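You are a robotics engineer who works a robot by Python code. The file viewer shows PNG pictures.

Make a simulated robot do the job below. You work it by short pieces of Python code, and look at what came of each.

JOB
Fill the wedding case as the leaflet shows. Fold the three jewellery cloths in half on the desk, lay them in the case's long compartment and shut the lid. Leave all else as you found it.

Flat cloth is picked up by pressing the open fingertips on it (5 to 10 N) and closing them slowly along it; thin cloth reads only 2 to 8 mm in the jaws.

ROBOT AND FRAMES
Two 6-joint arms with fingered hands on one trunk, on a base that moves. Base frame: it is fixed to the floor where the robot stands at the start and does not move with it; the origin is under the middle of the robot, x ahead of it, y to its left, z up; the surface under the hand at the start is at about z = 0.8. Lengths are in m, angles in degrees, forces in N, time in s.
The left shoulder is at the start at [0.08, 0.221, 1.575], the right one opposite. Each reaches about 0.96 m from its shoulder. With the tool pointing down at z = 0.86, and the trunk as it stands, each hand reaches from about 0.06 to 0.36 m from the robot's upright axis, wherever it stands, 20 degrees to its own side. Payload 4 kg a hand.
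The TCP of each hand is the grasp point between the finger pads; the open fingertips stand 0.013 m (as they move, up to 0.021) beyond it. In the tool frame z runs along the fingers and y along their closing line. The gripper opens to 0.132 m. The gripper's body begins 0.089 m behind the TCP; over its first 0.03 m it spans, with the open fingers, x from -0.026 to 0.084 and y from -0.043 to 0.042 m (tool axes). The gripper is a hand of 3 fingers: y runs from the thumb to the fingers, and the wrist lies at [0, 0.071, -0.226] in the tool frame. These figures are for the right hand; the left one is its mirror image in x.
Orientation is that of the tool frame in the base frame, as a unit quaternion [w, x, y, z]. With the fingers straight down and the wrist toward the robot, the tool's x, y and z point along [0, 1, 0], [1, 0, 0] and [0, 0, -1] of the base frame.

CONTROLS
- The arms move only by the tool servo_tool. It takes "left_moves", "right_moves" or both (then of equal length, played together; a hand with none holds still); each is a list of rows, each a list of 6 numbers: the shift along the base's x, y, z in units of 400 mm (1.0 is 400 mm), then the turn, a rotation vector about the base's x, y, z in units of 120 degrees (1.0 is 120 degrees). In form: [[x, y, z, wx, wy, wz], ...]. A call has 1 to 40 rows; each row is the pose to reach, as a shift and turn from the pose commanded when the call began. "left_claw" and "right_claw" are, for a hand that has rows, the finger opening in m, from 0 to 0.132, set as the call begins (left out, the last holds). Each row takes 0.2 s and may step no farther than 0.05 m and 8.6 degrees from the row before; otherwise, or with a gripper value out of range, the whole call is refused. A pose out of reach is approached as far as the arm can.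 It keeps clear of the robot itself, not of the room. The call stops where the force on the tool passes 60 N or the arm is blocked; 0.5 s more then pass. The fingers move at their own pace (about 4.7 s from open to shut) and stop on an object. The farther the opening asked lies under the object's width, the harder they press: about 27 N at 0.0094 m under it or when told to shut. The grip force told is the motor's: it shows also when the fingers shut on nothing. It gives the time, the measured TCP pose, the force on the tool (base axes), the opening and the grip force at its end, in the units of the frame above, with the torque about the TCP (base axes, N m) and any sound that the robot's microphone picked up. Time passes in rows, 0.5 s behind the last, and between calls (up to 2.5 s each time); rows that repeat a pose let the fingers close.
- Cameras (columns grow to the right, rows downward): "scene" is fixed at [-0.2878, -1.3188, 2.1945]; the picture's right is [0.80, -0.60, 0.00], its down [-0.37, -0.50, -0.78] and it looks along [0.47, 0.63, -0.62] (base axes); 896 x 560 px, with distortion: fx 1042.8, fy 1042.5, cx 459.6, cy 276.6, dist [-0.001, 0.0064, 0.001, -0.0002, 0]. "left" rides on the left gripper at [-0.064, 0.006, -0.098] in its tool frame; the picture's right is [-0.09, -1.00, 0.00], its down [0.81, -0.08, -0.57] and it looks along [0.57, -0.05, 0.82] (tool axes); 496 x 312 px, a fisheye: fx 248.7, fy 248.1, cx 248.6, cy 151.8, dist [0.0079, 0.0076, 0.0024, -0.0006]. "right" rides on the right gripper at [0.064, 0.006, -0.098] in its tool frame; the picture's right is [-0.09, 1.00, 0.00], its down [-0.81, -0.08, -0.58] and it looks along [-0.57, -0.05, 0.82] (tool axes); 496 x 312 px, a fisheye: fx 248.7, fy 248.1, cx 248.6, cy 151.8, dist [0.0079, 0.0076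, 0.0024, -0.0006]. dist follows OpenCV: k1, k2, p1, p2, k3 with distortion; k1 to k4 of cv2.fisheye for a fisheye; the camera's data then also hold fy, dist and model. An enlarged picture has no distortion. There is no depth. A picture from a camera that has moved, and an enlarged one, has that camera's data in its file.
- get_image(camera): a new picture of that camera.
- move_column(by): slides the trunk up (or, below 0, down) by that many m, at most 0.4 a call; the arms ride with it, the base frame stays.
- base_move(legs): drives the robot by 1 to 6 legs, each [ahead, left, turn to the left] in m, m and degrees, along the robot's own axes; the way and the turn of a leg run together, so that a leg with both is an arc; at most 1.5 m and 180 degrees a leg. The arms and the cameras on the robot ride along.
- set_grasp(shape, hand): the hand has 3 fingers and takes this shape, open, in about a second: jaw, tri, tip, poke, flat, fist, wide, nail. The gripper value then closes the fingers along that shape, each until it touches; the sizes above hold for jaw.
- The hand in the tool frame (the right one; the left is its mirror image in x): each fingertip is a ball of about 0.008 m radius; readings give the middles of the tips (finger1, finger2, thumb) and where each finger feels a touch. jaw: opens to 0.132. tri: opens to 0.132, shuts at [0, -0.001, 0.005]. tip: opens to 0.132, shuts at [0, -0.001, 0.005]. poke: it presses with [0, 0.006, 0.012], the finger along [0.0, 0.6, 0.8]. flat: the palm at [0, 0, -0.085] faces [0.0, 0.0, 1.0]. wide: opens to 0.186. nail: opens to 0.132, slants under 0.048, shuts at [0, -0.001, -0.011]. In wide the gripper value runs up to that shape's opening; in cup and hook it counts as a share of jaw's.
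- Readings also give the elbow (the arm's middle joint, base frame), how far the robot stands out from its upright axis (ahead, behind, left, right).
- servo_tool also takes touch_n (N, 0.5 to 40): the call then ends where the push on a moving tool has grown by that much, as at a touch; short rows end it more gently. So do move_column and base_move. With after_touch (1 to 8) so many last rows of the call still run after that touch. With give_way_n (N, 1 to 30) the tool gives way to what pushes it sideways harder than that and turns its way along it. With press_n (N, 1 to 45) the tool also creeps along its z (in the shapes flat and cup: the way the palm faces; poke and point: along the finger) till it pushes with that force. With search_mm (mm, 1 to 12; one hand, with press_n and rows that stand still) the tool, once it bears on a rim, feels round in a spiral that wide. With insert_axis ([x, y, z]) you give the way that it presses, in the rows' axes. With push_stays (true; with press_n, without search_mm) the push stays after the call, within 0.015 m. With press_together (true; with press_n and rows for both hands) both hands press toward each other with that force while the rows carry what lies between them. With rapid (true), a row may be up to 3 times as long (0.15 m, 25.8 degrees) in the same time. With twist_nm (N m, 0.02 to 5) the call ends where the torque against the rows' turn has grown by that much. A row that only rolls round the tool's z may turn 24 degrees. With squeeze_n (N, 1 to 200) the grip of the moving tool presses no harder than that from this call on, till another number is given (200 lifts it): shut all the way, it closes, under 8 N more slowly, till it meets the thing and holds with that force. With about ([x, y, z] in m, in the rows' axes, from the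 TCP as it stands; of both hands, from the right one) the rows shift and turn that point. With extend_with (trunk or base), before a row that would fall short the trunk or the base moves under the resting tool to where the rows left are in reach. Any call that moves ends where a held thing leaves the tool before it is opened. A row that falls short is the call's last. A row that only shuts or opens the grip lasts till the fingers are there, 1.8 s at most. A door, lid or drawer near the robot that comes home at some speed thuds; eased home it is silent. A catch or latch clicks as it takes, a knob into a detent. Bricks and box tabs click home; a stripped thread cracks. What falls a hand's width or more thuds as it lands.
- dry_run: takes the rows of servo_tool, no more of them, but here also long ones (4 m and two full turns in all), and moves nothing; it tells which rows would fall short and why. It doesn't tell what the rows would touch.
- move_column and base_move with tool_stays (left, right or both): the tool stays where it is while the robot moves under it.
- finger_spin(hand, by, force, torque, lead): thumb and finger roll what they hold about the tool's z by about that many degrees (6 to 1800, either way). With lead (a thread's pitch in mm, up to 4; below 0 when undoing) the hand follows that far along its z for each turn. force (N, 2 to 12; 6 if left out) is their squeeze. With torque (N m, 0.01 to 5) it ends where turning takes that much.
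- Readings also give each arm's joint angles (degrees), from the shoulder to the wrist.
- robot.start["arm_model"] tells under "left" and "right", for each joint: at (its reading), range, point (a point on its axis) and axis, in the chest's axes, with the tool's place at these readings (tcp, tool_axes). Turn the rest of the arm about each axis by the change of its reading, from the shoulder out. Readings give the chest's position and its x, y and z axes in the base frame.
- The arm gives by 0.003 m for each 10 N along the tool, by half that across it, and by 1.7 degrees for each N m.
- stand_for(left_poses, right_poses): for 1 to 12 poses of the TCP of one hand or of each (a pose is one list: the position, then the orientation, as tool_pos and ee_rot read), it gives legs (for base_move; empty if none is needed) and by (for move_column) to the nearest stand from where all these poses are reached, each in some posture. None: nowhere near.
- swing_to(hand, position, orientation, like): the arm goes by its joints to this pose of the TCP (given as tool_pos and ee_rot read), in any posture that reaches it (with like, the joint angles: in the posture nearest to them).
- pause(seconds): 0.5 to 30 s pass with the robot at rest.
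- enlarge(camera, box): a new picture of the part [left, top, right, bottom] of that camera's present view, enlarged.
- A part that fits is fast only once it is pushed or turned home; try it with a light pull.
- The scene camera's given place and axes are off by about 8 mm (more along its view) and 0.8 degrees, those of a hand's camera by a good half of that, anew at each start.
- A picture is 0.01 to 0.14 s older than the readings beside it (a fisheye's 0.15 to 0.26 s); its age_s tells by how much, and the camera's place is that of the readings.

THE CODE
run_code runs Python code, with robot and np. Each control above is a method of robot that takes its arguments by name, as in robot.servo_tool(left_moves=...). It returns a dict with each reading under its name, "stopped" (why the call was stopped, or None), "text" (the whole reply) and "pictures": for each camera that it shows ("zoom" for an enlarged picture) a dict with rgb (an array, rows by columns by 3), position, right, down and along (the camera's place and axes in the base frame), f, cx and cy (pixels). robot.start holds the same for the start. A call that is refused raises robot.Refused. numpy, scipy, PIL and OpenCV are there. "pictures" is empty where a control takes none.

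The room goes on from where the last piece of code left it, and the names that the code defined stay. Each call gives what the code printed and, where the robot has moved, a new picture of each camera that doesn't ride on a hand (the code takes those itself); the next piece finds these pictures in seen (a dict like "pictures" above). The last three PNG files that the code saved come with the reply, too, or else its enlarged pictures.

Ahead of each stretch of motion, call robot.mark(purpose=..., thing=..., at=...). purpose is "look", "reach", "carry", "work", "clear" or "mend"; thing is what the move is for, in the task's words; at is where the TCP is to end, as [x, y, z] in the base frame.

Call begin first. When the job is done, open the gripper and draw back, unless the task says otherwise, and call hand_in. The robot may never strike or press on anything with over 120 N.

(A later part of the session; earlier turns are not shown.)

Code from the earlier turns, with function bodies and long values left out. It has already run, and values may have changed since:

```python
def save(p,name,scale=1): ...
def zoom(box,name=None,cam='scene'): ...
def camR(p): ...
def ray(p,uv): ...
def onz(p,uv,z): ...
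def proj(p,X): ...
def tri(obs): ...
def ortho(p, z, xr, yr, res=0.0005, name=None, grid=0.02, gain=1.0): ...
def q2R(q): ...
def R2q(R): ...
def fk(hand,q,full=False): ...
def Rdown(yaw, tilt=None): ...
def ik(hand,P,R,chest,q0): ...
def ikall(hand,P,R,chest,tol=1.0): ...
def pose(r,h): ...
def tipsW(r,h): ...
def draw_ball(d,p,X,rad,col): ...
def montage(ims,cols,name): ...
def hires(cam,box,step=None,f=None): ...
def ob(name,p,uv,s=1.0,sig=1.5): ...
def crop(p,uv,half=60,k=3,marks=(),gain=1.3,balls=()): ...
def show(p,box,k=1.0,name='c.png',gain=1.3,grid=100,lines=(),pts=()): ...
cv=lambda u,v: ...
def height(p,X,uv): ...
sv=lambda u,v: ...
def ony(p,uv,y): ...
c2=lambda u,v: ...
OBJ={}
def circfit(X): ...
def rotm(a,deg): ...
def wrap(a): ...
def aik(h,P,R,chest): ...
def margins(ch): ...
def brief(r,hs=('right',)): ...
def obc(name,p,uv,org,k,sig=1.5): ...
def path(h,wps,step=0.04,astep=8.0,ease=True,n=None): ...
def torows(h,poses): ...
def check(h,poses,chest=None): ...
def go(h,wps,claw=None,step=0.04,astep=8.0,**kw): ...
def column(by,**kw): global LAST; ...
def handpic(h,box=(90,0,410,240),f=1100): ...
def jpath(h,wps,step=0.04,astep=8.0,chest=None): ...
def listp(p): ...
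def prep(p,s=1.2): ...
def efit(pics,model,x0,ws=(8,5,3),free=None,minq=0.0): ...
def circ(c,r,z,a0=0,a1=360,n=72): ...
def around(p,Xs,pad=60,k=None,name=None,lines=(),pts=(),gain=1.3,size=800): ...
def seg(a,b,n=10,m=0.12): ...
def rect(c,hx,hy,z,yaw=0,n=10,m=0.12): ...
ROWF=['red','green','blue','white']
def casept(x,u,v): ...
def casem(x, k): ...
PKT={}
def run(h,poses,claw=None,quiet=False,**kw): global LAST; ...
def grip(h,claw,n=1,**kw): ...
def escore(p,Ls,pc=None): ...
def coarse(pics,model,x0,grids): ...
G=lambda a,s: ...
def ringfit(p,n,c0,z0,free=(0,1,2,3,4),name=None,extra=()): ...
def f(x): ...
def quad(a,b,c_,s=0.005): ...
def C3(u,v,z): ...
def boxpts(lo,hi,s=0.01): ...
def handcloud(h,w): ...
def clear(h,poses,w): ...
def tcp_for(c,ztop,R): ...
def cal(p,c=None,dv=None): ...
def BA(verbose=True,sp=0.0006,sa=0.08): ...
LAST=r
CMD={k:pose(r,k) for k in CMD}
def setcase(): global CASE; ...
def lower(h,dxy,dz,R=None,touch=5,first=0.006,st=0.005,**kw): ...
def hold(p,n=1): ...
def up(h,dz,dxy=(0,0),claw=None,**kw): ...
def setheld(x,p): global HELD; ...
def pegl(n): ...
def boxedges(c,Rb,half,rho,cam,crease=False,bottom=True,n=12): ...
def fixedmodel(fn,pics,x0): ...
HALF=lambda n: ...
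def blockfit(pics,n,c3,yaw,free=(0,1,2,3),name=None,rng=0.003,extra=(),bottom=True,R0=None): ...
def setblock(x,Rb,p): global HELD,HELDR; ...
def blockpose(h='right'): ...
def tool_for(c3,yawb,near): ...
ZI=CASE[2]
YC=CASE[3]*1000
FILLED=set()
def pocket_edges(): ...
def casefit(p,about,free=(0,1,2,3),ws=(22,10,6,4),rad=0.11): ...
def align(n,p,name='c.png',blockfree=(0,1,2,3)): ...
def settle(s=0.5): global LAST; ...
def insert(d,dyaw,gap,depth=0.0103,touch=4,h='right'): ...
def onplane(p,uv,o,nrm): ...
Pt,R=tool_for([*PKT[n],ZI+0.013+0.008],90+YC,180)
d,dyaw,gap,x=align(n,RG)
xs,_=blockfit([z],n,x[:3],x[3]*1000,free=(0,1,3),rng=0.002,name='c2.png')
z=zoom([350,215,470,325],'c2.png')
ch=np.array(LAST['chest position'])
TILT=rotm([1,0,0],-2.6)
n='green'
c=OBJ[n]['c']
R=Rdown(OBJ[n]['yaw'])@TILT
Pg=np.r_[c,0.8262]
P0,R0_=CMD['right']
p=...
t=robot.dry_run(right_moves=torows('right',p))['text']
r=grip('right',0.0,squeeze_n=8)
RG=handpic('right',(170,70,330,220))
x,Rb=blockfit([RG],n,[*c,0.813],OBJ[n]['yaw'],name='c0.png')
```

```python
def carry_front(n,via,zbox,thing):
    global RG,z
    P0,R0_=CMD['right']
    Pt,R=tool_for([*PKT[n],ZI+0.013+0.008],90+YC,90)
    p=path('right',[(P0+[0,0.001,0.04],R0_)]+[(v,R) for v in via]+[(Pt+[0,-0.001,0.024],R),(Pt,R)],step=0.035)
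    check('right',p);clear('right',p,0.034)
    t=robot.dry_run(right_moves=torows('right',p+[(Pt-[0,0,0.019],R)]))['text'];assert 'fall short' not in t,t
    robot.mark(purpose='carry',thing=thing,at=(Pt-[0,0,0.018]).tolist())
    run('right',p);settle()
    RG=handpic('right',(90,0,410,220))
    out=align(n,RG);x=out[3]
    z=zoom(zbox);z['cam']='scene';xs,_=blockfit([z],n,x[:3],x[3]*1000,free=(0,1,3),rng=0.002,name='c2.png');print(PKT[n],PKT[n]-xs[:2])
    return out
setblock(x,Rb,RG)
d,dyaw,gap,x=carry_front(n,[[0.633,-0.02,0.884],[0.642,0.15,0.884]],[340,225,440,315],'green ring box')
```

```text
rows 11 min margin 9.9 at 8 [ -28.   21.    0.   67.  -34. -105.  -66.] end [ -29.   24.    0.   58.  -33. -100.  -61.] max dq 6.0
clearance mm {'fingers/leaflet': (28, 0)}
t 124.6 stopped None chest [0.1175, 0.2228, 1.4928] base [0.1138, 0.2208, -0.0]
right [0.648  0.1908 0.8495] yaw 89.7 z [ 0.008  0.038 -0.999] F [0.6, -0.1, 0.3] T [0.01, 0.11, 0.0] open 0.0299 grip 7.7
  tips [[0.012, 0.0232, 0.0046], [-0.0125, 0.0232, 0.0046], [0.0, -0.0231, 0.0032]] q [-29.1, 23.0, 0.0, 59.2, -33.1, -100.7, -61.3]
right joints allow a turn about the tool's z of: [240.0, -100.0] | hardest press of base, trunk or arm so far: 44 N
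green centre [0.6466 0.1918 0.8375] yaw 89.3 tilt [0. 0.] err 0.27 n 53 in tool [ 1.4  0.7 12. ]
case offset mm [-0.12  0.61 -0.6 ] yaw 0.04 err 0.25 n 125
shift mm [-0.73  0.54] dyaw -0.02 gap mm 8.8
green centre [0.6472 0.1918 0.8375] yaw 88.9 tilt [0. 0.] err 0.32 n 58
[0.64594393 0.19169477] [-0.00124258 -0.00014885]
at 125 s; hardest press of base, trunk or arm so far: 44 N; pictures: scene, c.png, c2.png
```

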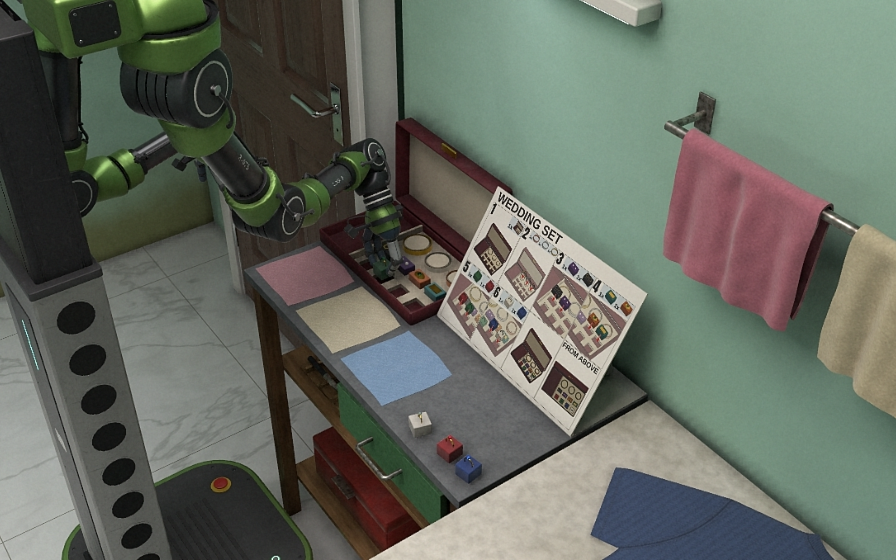

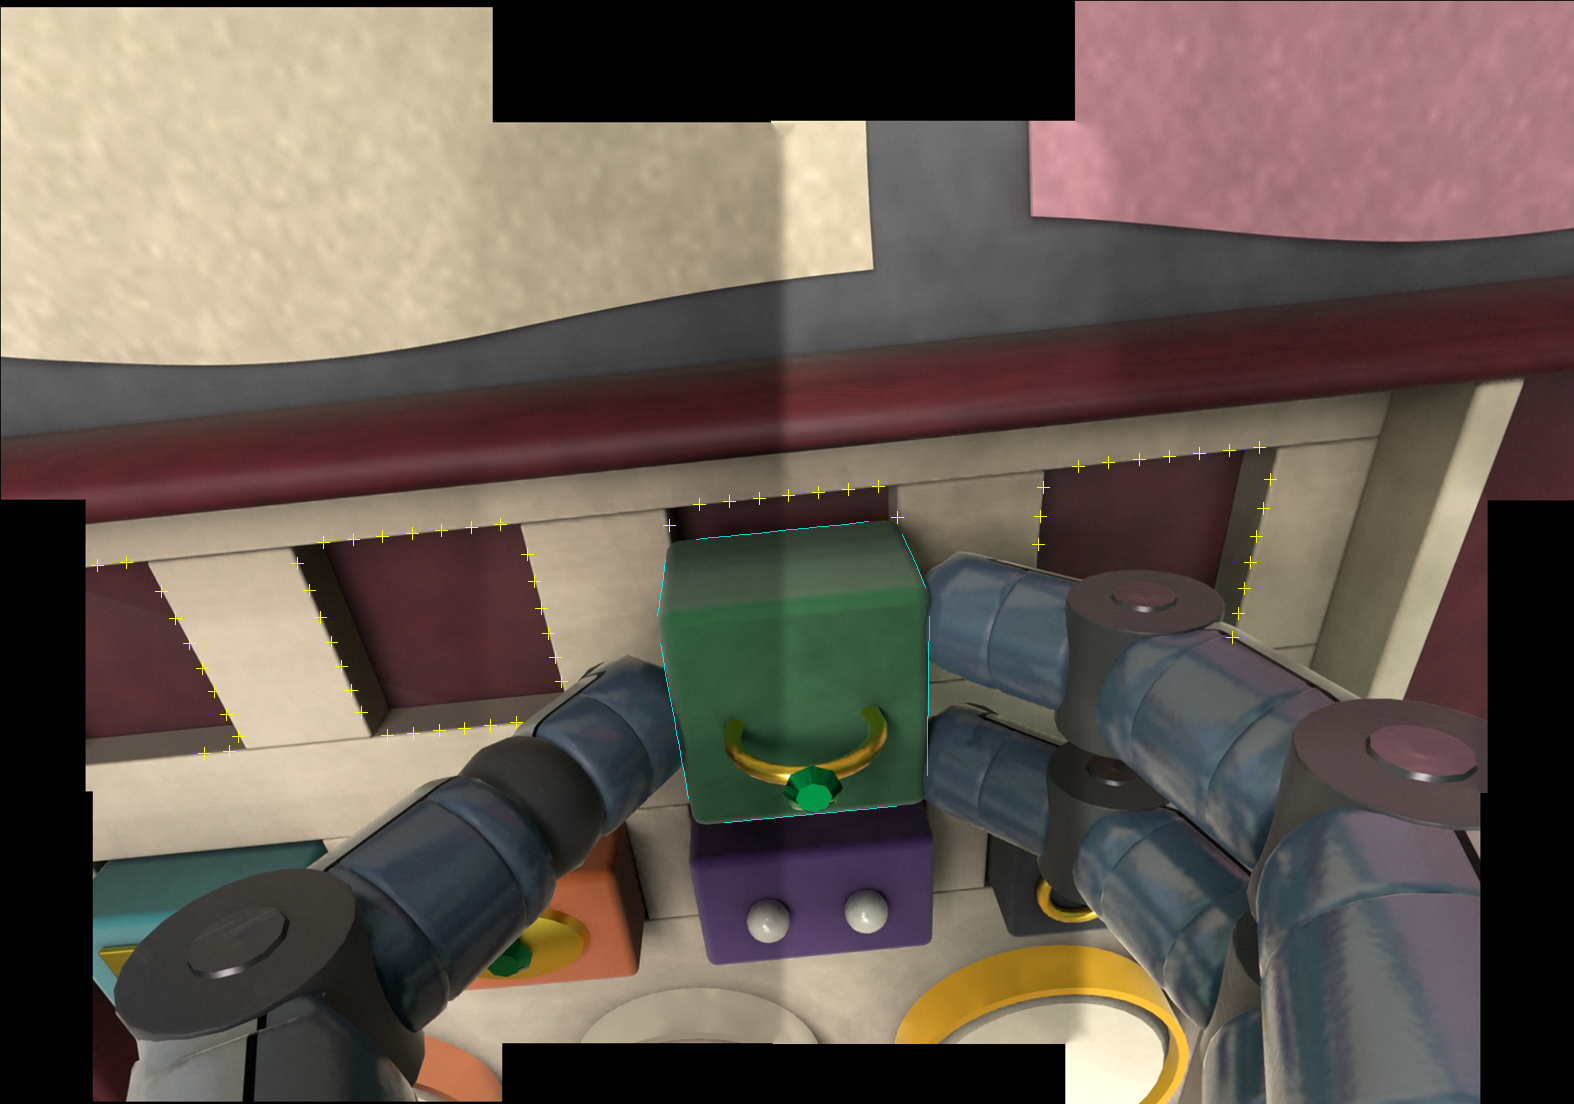

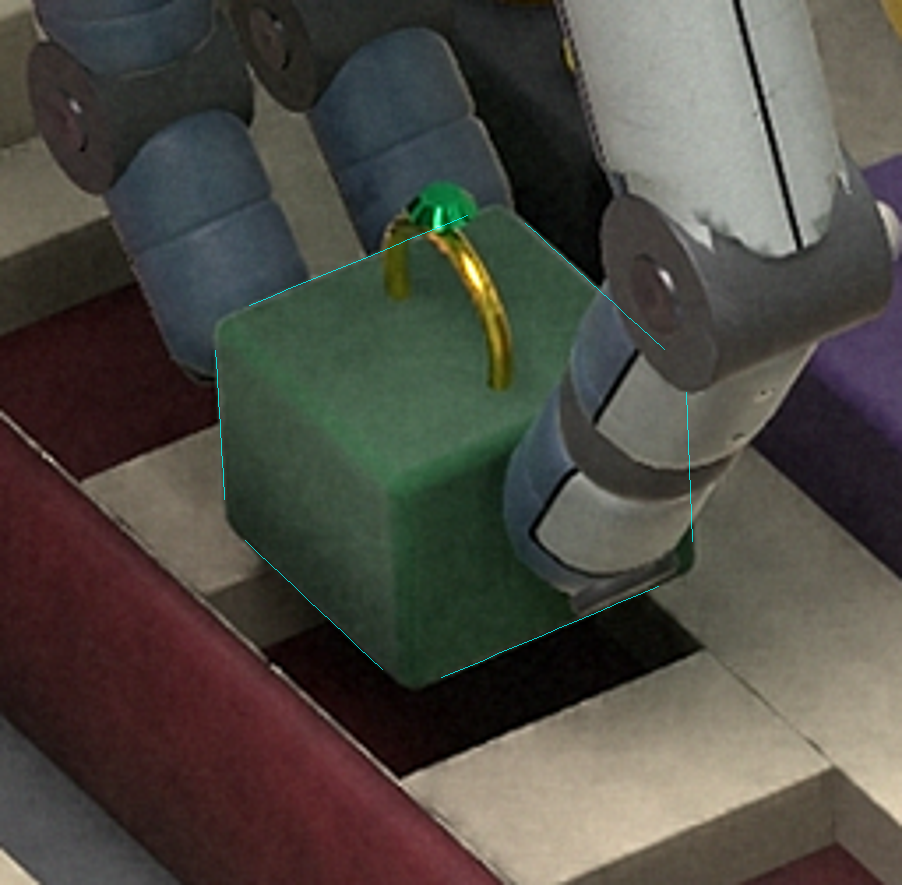

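```python
r=insert([-0.0007,0.0005],0.1,gap)
assert not r['stopped']
robot.mark(purpose='clear',thing='green ring box',at=(CMD['right'][0]+[0,0,0.045]).tolist())
r=grip('right',0.039);FILLED.add(n)
z=zoom([340,225,440,315],'c2.png')
n='red';c=OBJ[n]['c'];R=Rdown(OBJ[n]['yaw'])@TILT;Pg=np.r_[c,0.8266]
P0,R0_=CMD['right']
p=path('right',[(P0+[0,0,0.028],R0_),(P0+[-0.02,-0.03,0.058],R0_),([0.54,-0.08,0.89],R),([0.478,-0.262,0.882],R),(Pg+[0,0,0.036],R),(Pg+[0,0,0.022],R)],step=0.04)
check('right',p);t=robot.dry_run(right_moves=torows('right',p))['text'];assert 'fall short' not in t,t
robot.mark(purpose='reach',thing='red ring box',at=Pg.tolist())
r=run('right',p);settle()
RG=handpic('right',(110,50,370,220))
x,Rb=blockfit([RG],n,[*c,0.813],OBJ[n]['yaw'],free=(0,1,3),name='c.png',extra=rect(OBJ['blue']['c'],.017,.017,0.826,OBJ['blue']['yaw']));print(c)
```

```text
t 126.7 stopped None chest [0.1174, 0.2231, 1.4929] base [0.1138, 0.2208, -0.0]
right [0.6471 0.1911 0.831 ] yaw 89.7 z [ 0.006  0.038 -0.999] F [0.4, -0.3, 1.1] T [0.02, 0.11, 0.0] open 0.0299 grip 8.0
  tips [[0.012, 0.0232, 0.0046], [-0.0125, 0.0232, 0.0046], [0.0, -0.0231, 0.0032]] q [-29.2, 24.0, 0.0, 54.4, -32.7, -97.6, -59.1]
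right joints allow a turn about the tool's z of: [240.0, -100.0] | hardest press of base, trunk or arm so far: 44 N
in the pocket by mm 9.7
t 127.7 stopped None chest [0.1173, 0.2231, 1.4928] base [0.1138, 0.2208, -0.0]
right [0.6472 0.1915 0.8309] yaw 89.7 z [ 0.008  0.038 -0.999] F [0.6, 0.3, 0.9] T [-0.01, 0.1, 0.0] open 0.0384 grip 0.1
  tips [[0.0115, 0.027, 0.0049], [-0.0132, 0.0275, 0.0046], [0.0, -0.0278, 0.0036]] q [-29.2, 24.0, 0.0, 54.4, -32.7, -97.6, -59.1]
right joints allow a turn about the tool's z of: [240.0, -100.0] | hardest press of base, trunk or arm so far: 44 N
rows 15 min margin 7.8 at 1 [ -28.   18.    0.   73.  -35. -107.  -67.] end [  41.   -4.    0.   94.  -28.  -64. -130.] max dq 14.0
t 131.4 stopped None chest [0.1165, 0.2217, 1.4928] base [0.1138, 0.2208, -0.0]
right [ 0.4676 -0.2899  0.8483] yaw 96.6 z [-0.011  0.049 -0.999] F [0.0, 0.2, 0.1] T [-0.04, -0.01, 0.0] open 0.0393 grip 0.1
  tips [[0.0115, 0.027, 0.0049], [-0.0132, 0.0275, 0.0046], [-0.0004, -0.0284, 0.0037]] q [41.1, -4.1, 0.0, 94.0, -27.1, -63.6, -131.3]
right joints allow a turn about the tool's z of: [90.0, -30.0] | hardest press of base, trunk or arm so far: 44 N
red centre [ 0.4674 -0.2893  0.813 ] yaw 96.2 tilt [0. 0.] err 0.33 n 56 in tool [-0.  -0.9 35.5]
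[ 0.46768491 -0.2888937 ]
at 132 s; hardest press of base, trunk or arm so far: 44 N; pictures: scene, c2.png, c.png
```

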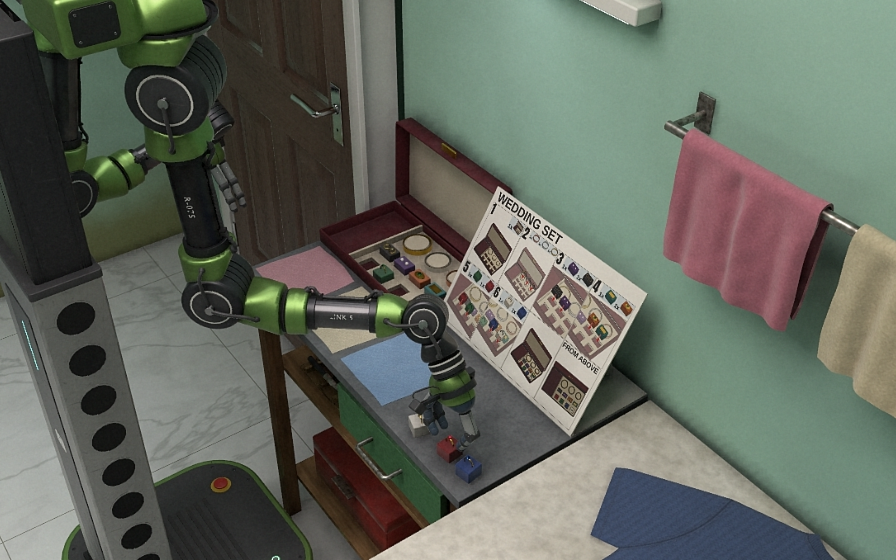

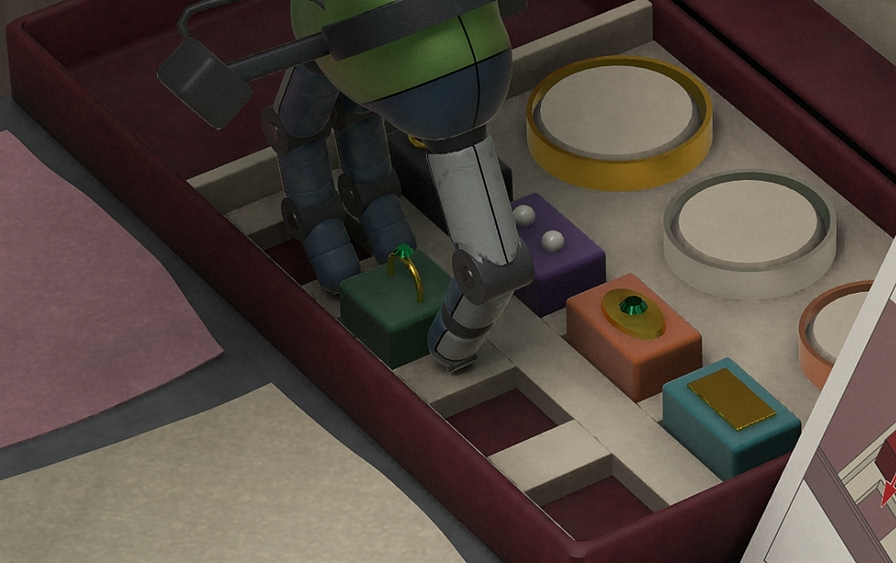

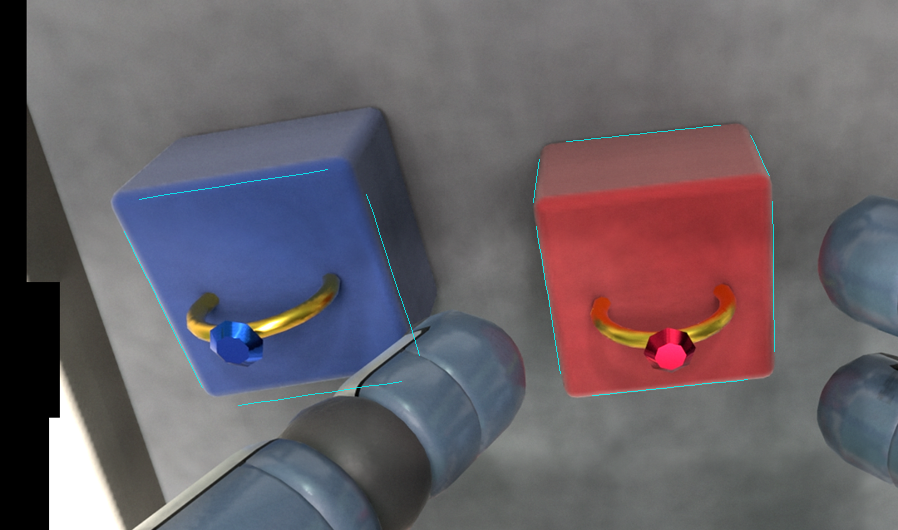

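```python
R=Rdown(x[3]*1000)@TILT;Pg=np.r_[x[:2],0.8266]+Rdown(x[3]*1000)@[0,0.0012,0]
r=run('right',[(Pg+[0,0,dz],R) for dz in (0.016,0.008,0.003,0)])
r=grip('right',0.0,squeeze_n=8)
RG=handpic('right',(170,70,330,220))
x,Rb=blockfit([RG],n,[*x[:2],0.813],x[3]*1000,name='c0.png')
assert 0.028<r['right_opening']<0.036
setblock(x,Rb,RG)
d,dyaw,gap,x=carry_front(n,[[0.50,-0.2,0.892],[0.615,0.17,0.892]],[325,210,425,300],'red ring box')
```

```text
t 133.8 stopped None chest [0.1164, 0.2215, 1.4928] base [0.1138, 0.2208, -0.0]
right [ 0.4667 -0.2873  0.8265] yaw 96.0 z [-0.009  0.05  -0.999] F [0.2, -0.2, -0.1] T [0.01, 0.03, 0.0] open 0.0393 grip 0.0
  tips [[0.0115, 0.027, 0.0049], [-0.0132, 0.0275, 0.0046], [-0.0004, -0.0284, 0.0037]] q [40.9, -4.0, 0.0, 90.3, -28.4, -60.6, -128.5]
right joints allow a turn about the tool's z of: [100.0, -30.0] | hardest press of base, trunk or arm so far: 44 N
t 135.0 stopped None chest [0.1164, 0.2215, 1.4928] base [0.1138, 0.2208, -0.0]
right [ 0.4667 -0.2873  0.8265] yaw 96.0 z [-0.009  0.05  -0.999] F [0.1, 0.1, 0.1] T [0.0, 0.01, 0.0] open 0.0311 grip 8.8
  tips [[0.0124, 0.0228, 0.0048], [-0.0116, 0.0231, 0.005], [-0.0002, -0.0236, 0.0048]] q [40.9, -4.0, 0.0, 90.3, -28.4, -60.6, -128.5]
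right joints allow a turn about the tool's z of: [100.0, -30.0] | hardest press of base, trunk or arm so far: 44 N
red centre [ 0.4671 -0.2868  0.8127] yaw 96.1 tilt [0. 0.] err 0.43 n 55 in tool [-0.5 -0.3 13.8]
rows 20 min margin 5.5 at 15 [ -28.   16.    0.   77.  -34. -109.  -68.] end [ -34.   31.    0.   47.  -30. -100.  -54.] max dq 11.0
clearance mm {}
t 140.2 stopped None chest [0.1175, 0.2233, 1.4928] base [0.1138, 0.2208, -0.0]
right [0.6467 0.2494 0.8511] yaw 89.2 z [-0.002  0.048 -0.999] F [-0.2, 0.1, 0.1] T [0.0, -0.02, -0.01] open 0.0313 grip 8.1
  tips [[0.0124, 0.0228, 0.0048], [-0.0116, 0.0231, 0.005], [-0.0002, -0.0236, 0.0048]] q [-34.2, 29.5, 0.0, 49.2, -30.2, -100.6, -54.7]
right joints allow a turn about the tool's z of: [230.0, -110.0] | hardest press of base, trunk or arm so far: 44 N
red centre [0.6468 0.2495 0.8383] yaw 89.7 tilt [0. 0.] err 0.48 n 52 in tool [-0.1 -0.1 12.9]
case offset mm [-0.33  0.78 -0.91] yaw 0.07 err 0.17 n 40
shift mm [-0.47  0.84] dyaw -0.33 gap mm 9.9
red centre [0.6477 0.2497 0.8383] yaw 89.3 tilt [0. 0.] err 0.32 n 57
[0.64668924 0.24953809] [-0.00102442 -0.00019915]
at 141 s; hardest press of base, trunk or arm so far: 44 N; pictures: scene, c0.png, c.png, c2.png
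```

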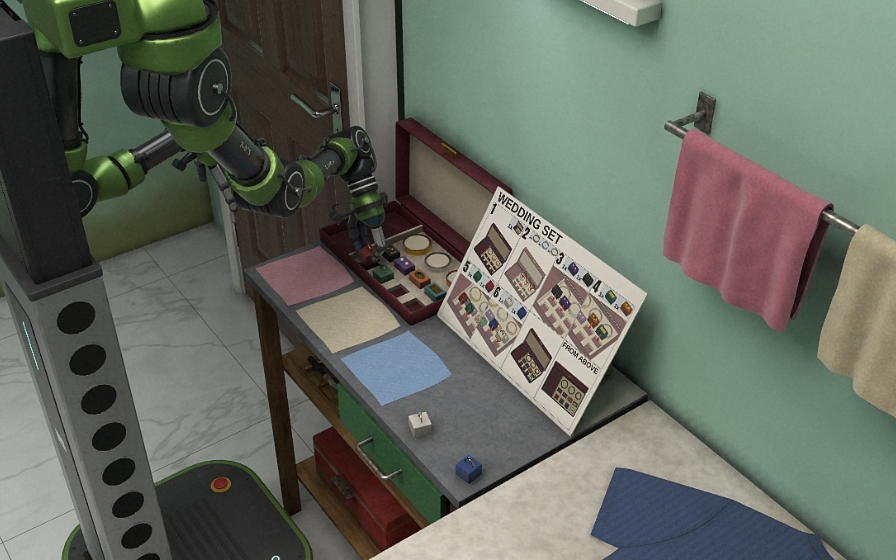

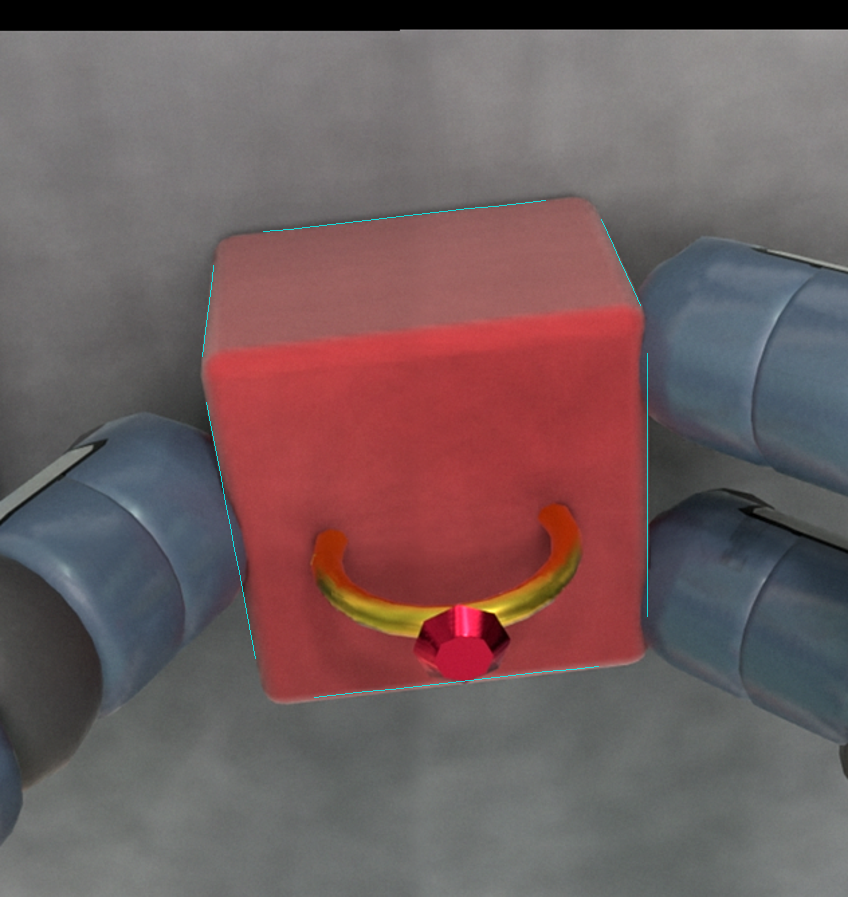

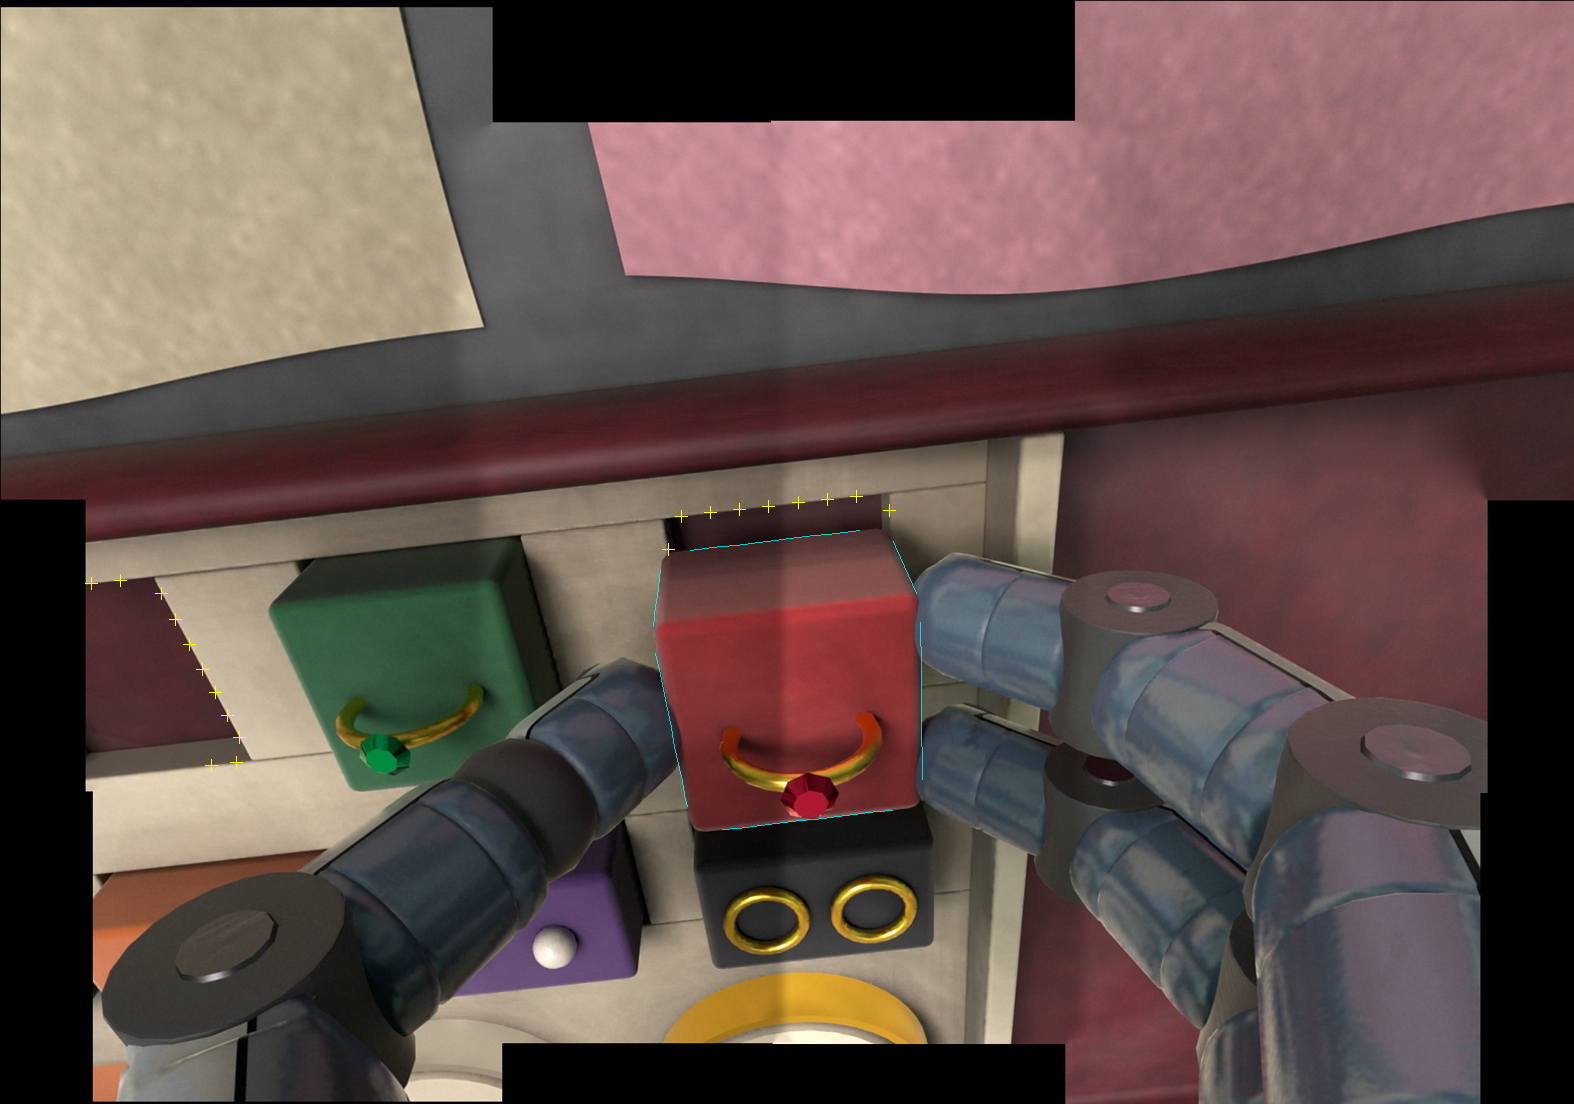

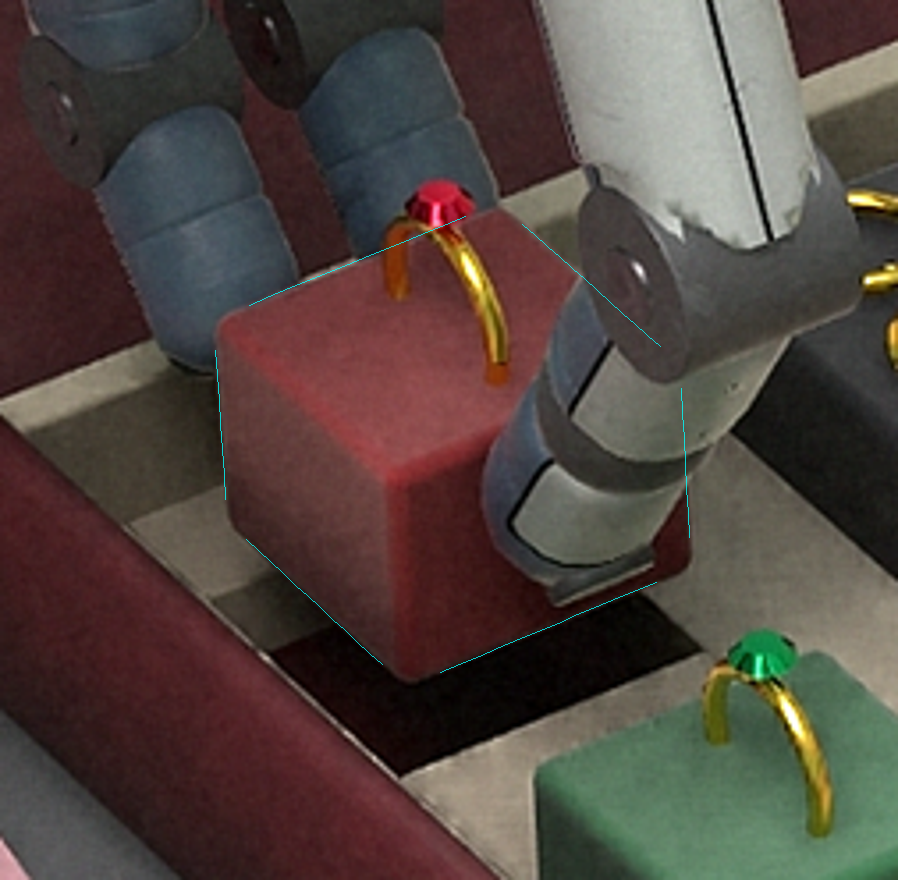

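```python
def insert2(d,dyaw,gap,depth,touch=3,h='right',st=0.0013):
    P,R=CMD[h];R2=rotm([0,0,1],dyaw)@R;tot=gap+depth
    zs=np.r_[0.003,0.006,np.linspace(gap-0.001,tot,int(np.ceil((depth+0.001)/st))+1)]
    r=run(h,[(P+[d[0],d[1],-z_],R2) for z_ in zs],touch_n=touch)
    print('in the pocket by mm %.1f'%((P[2]-CMD[h][0][2]-gap)*1000));return r
r=insert2([-0.0004,0.0005],-0.2,gap,0.0055)
z=zoom([325,215,425,305],'c2.png')
RG=handpic('right',(150,60,370,220));save(RG,'c.png',0.9)
```

```text
t 142.7 stopped None chest [0.1175, 0.2233, 1.4928] base [0.1138, 0.2208, -0.0]
right [0.6466 0.2494 0.8358] yaw 89.2 z [-0.002  0.048 -0.999] F [-0.2, -0.6, 0.4] T [0.07, 0.0, 0.02] open 0.0313 grip 7.9
  tips [[0.0124, 0.0228, 0.0048], [-0.0116, 0.0231, 0.005], [-0.0002, -0.0236, 0.0048]] q [-34.2, 30.8, 0.0, 44.2, -29.9, -97.5, -52.9]
right joints allow a turn about the tool's z of: [230.0, -110.0] | hardest press of base, trunk or arm so far: 44 N
in the pocket by mm 5.5
at 143 s; hardest press of base, trunk or arm so far: 44 N; pictures: scene, c2.png, c.png
```

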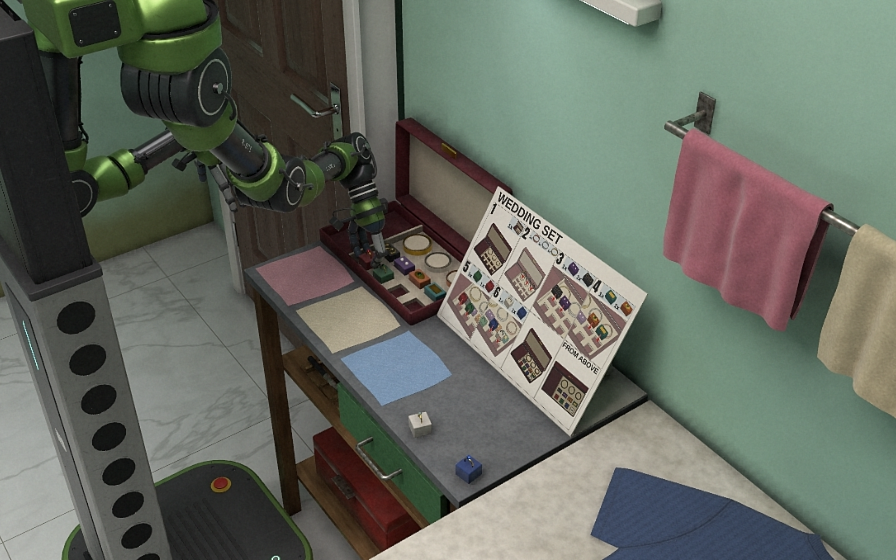

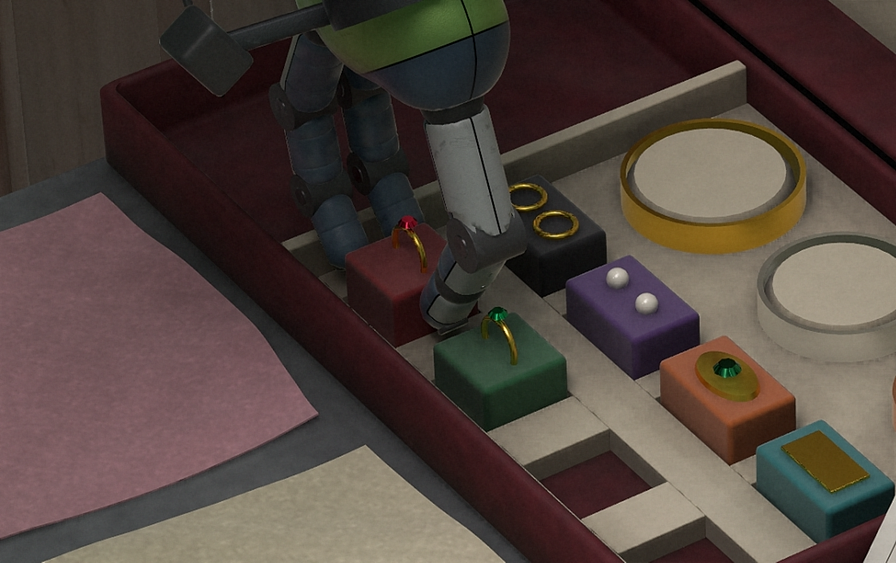

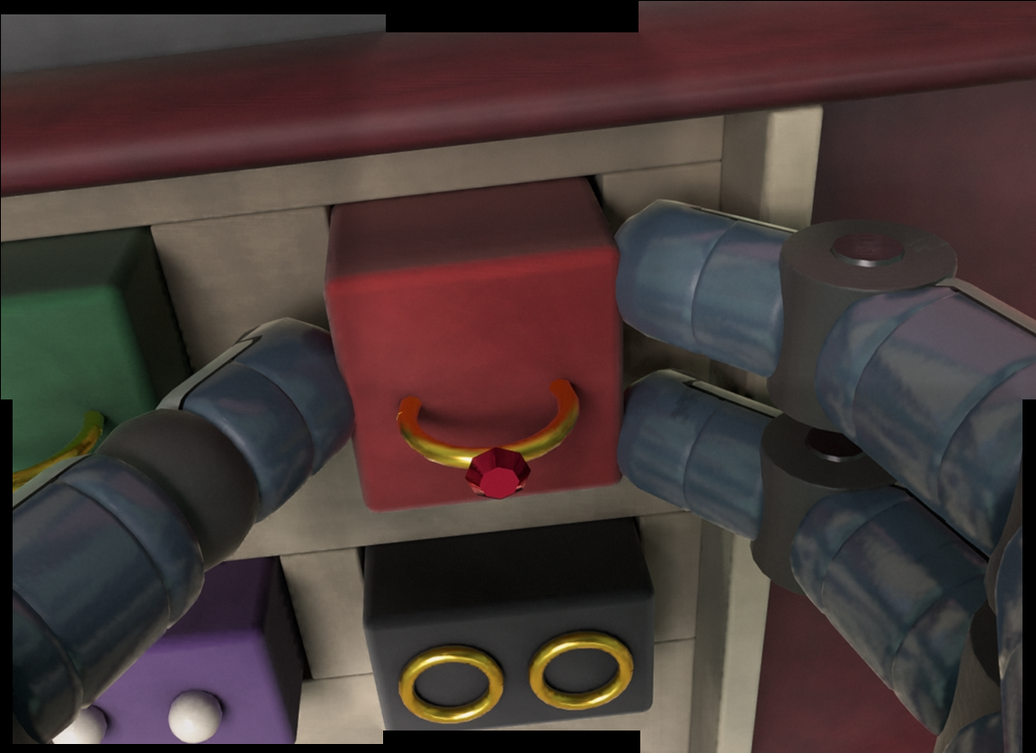

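```python
robot.mark(purpose='clear',thing='red ring box',at=(CMD['right'][0]+[0,0,0.045]).tolist())
r=grip('right',0.039)
z=zoom([325,215,425,305],'c2.png');z['cam']='scene'
RG=handpic('right',(150,60,370,220))
x,Rb=blockfit([RG],n,[*PKT[n],0.819],90+YC,bottom=False,name='c.png',rng=0.002)
```

```text
t 144.1 stopped None chest [0.1172, 0.2226, 1.4928] base [0.1138, 0.2208, -0.0]
right [0.6466 0.2481 0.8361] yaw 89.1 z [-0.002  0.048 -0.999] F [-0.3, -3.9, 2.1] T [0.1, 0.0, 0.02] open 0.0363 grip 0.1
  tips [[0.0128, 0.0248, 0.0054], [-0.0119, 0.0254, 0.0052], [0.0001, -0.0273, 0.0042]] q [-34.1, 30.7, 0.0, 44.4, -29.9, -97.5, -53.0]
right joints allow a turn about the tool's z of: [230.0, -110.0] | hardest press of base, trunk or arm so far: 44 N
red centre [0.6472 0.2489 0.8191] yaw 89.2 tilt [0. 0.] err 0.34 n 38 in tool [-0.6  0.  17. ]
at 144 s; hardest press of base, trunk or arm so far: 44 N; pictures: scene, c2.png, c.png
```

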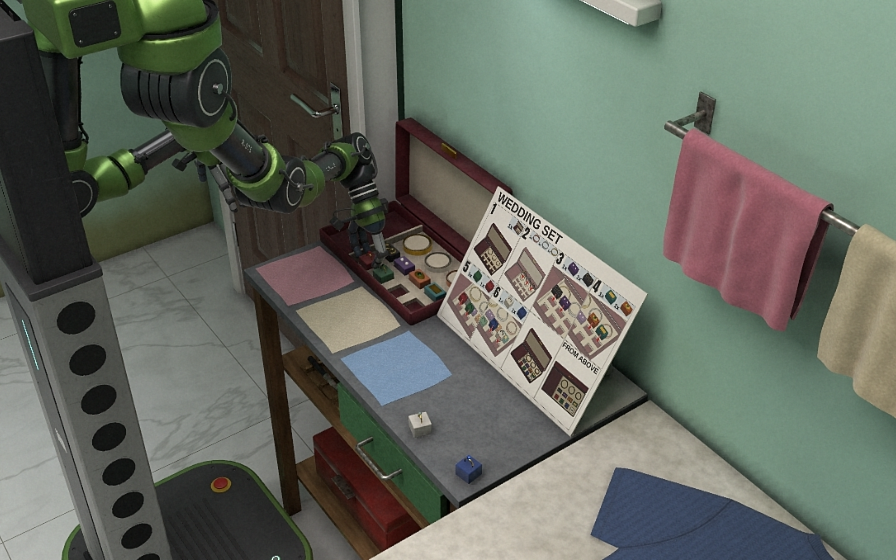

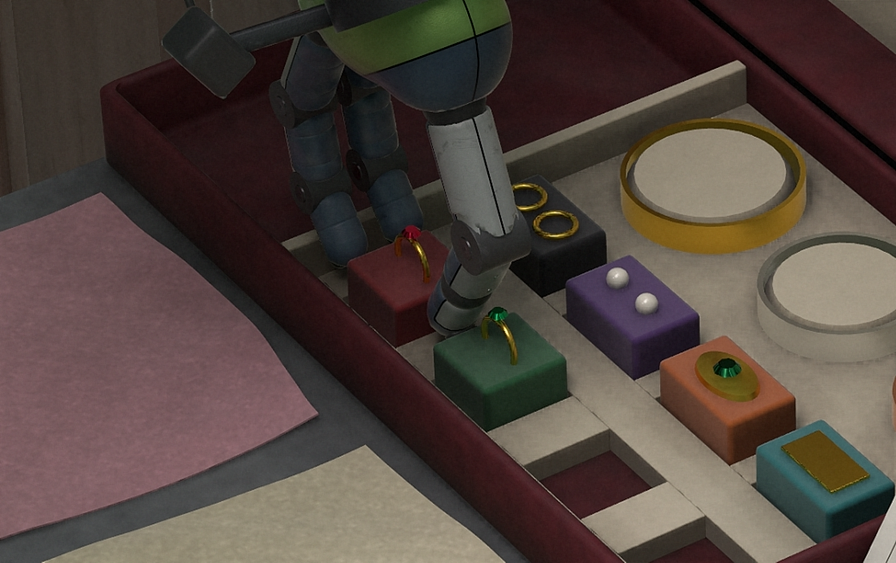

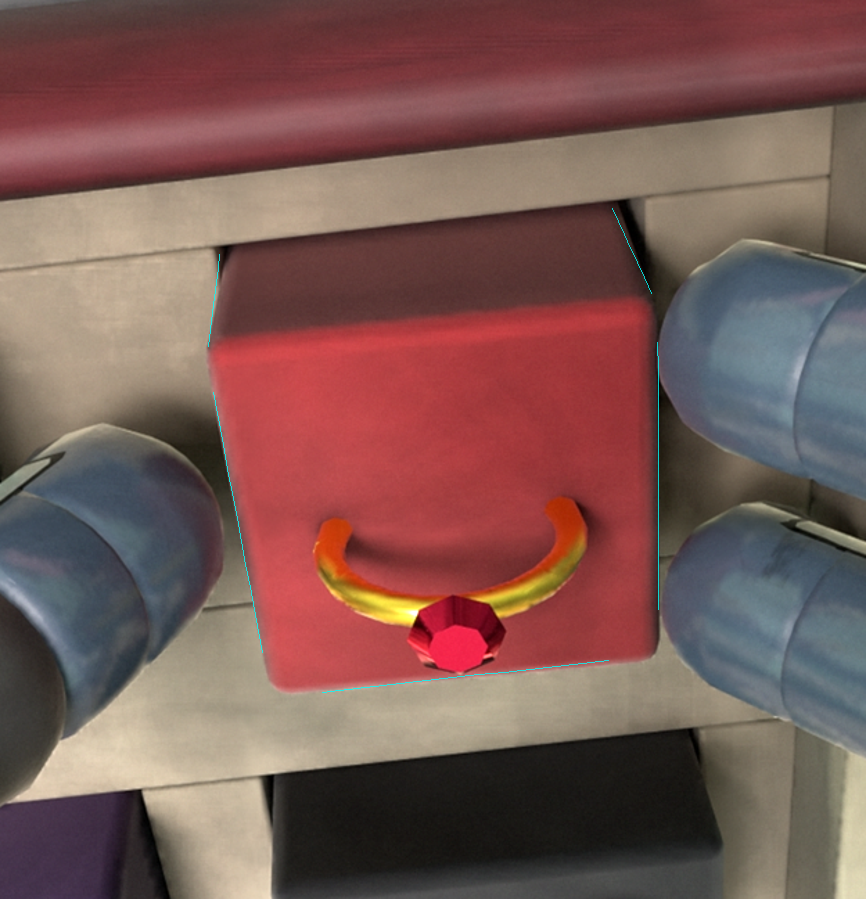

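```python
FILLED.add(n)
P0,R0_=CMD['right']
r=run('right',[(P0+[0,0.0005,0.012],R0_),(P0+[0,0,0.03],R0_),(P0+[-0.012,-0.015,0.052],R0_)],quiet=True)
n='white';c=OBJ[n]['c'];R=Rdown(OBJ[n]['yaw'])@TILT;Pg=np.r_[c,0.827]
p=path('right',[([0.585,0.10,0.892],Rdown(85)@TILT),([0.48,-0.17,0.882],R),(Pg+[0,0,0.032],R),(Pg,R)],step=0.04)
check('right',p);t=robot.dry_run(right_moves=torows('right',p))['text'];assert 'fall short' not in t,t
robot.mark(purpose='reach',thing='white ring box',at=Pg.tolist())
r=run('right',p,claw=0.046)
r=grip('right',0.0,squeeze_n=8)
RG=handpic('right',(170,70,330,220))
x,Rb=blockfit([RG],n,[*c,0.813],OBJ[n]['yaw'],name='c0.png')
assert 0.028<r['right_opening']<0.036
setblock(x,Rb,RG)
d,dyaw,gap,x=carry_front(n,[[0.49,-0.16,0.89],[0.615,0.04,0.89]],[370,250,470,340],'white ring box')
```

```text
rows 13 min margin 4.2 at 2 [ -25.   10.    0.   84.  -35. -111.  -69.] end [ 28.  -8.   0.  94. -37. -80. -96.] max dq 8.0
t 148.9 stopped None chest [0.1163, 0.2218, 1.4928] base [0.1138, 0.2208, -0.0]
right [ 0.46   -0.2098  0.8271] yaw 72.9 z [ 0.016  0.04  -0.999] F [0.1, 0.2, 0.0] T [-0.05, 0.02, 0.0] open 0.046 grip 0.2
  tips [[0.0118, 0.0307, 0.0047], [-0.0117, 0.031, 0.0042], [-0.0003, -0.032, 0.0036]] q [28.5, -8.6, 0.0, 94.8, -37.3, -80.0, -96.6]
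right joints allow a turn about the tool's z of: [60.0, -60.0] | hardest press of base, trunk or arm so far: 44 N
t 150.4 stopped None chest [0.1163, 0.2217, 1.4928] base [0.1138, 0.2208, -0.0]
right [ 0.46   -0.2087  0.8263] yaw 72.9 z [ 0.014  0.04  -0.999] F [-0.1, 0.1, 0.4] T [-0.02, 0.0, 0.0] open 0.0311 grip 8.6
  tips [[0.0119, 0.0227, 0.0052], [-0.0117, 0.0235, 0.005], [0.0004, -0.0236, 0.0046]] q [28.3, -8.7, 0.0, 94.8, -37.3, -80.0, -96.4]
right joints allow a turn about the tool's z of: [60.0, -60.0] | hardest press of base, trunk or arm so far: 44 N
white centre [ 0.4595 -0.2078  0.8124] yaw 73.8 tilt [0. 0.] err 0.29 n 56 in tool [ 0.7  0.1 13.9]
rows 13 min margin 12.3 at 9 [ -13.    7.    0.   87.  -37. -103.  -81.] end [-17.  15.   0.  70. -36. -98. -73.] max dq 8.0
clearance mm {}
t 153.6 stopped None chest [0.1172, 0.2224, 1.4928] base [0.1138, 0.2208, -0.0]
right [0.6451 0.0762 0.8512] yaw 88.4 z [ 0.007  0.044 -0.999] F [0.1, 0.0, -0.1] T [0.0, 0.03, -0.01] open 0.0308 grip 8.0
  tips [[0.0119, 0.0227, 0.0052], [-0.0117, 0.0235, 0.005], [0.0004, -0.0236, 0.0046]] q [-16.7, 14.4, 0.0, 72.2, -35.8, -98.0, -72.9]
right joints allow a turn about the tool's z of: [40.0, -90.0] | hardest press of base, trunk or arm so far: 44 N
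white centre [0.6447 0.077  0.8377] yaw 89.4 tilt [0. 0.] err 0.37 n 52 in tool [ 0.4  0.5 13.5]
case offset mm [-0.23  0.31 -0.2 ] yaw -0.01 err 0.23 n 51
shift mm [-0.47 -0.68] dyaw -0.12 gap mm 8.6
white centre [0.6454 0.0772 0.8377] yaw 88.8 tilt [0. 0.] err 0.23 n 55
[0.64445331 0.07600814] [-0.0009089 -0.0011882]
at 154 s; hardest press of base, trunk or arm so far: 44 N; pictures: scene, c0.png, c.png, c2.png
```

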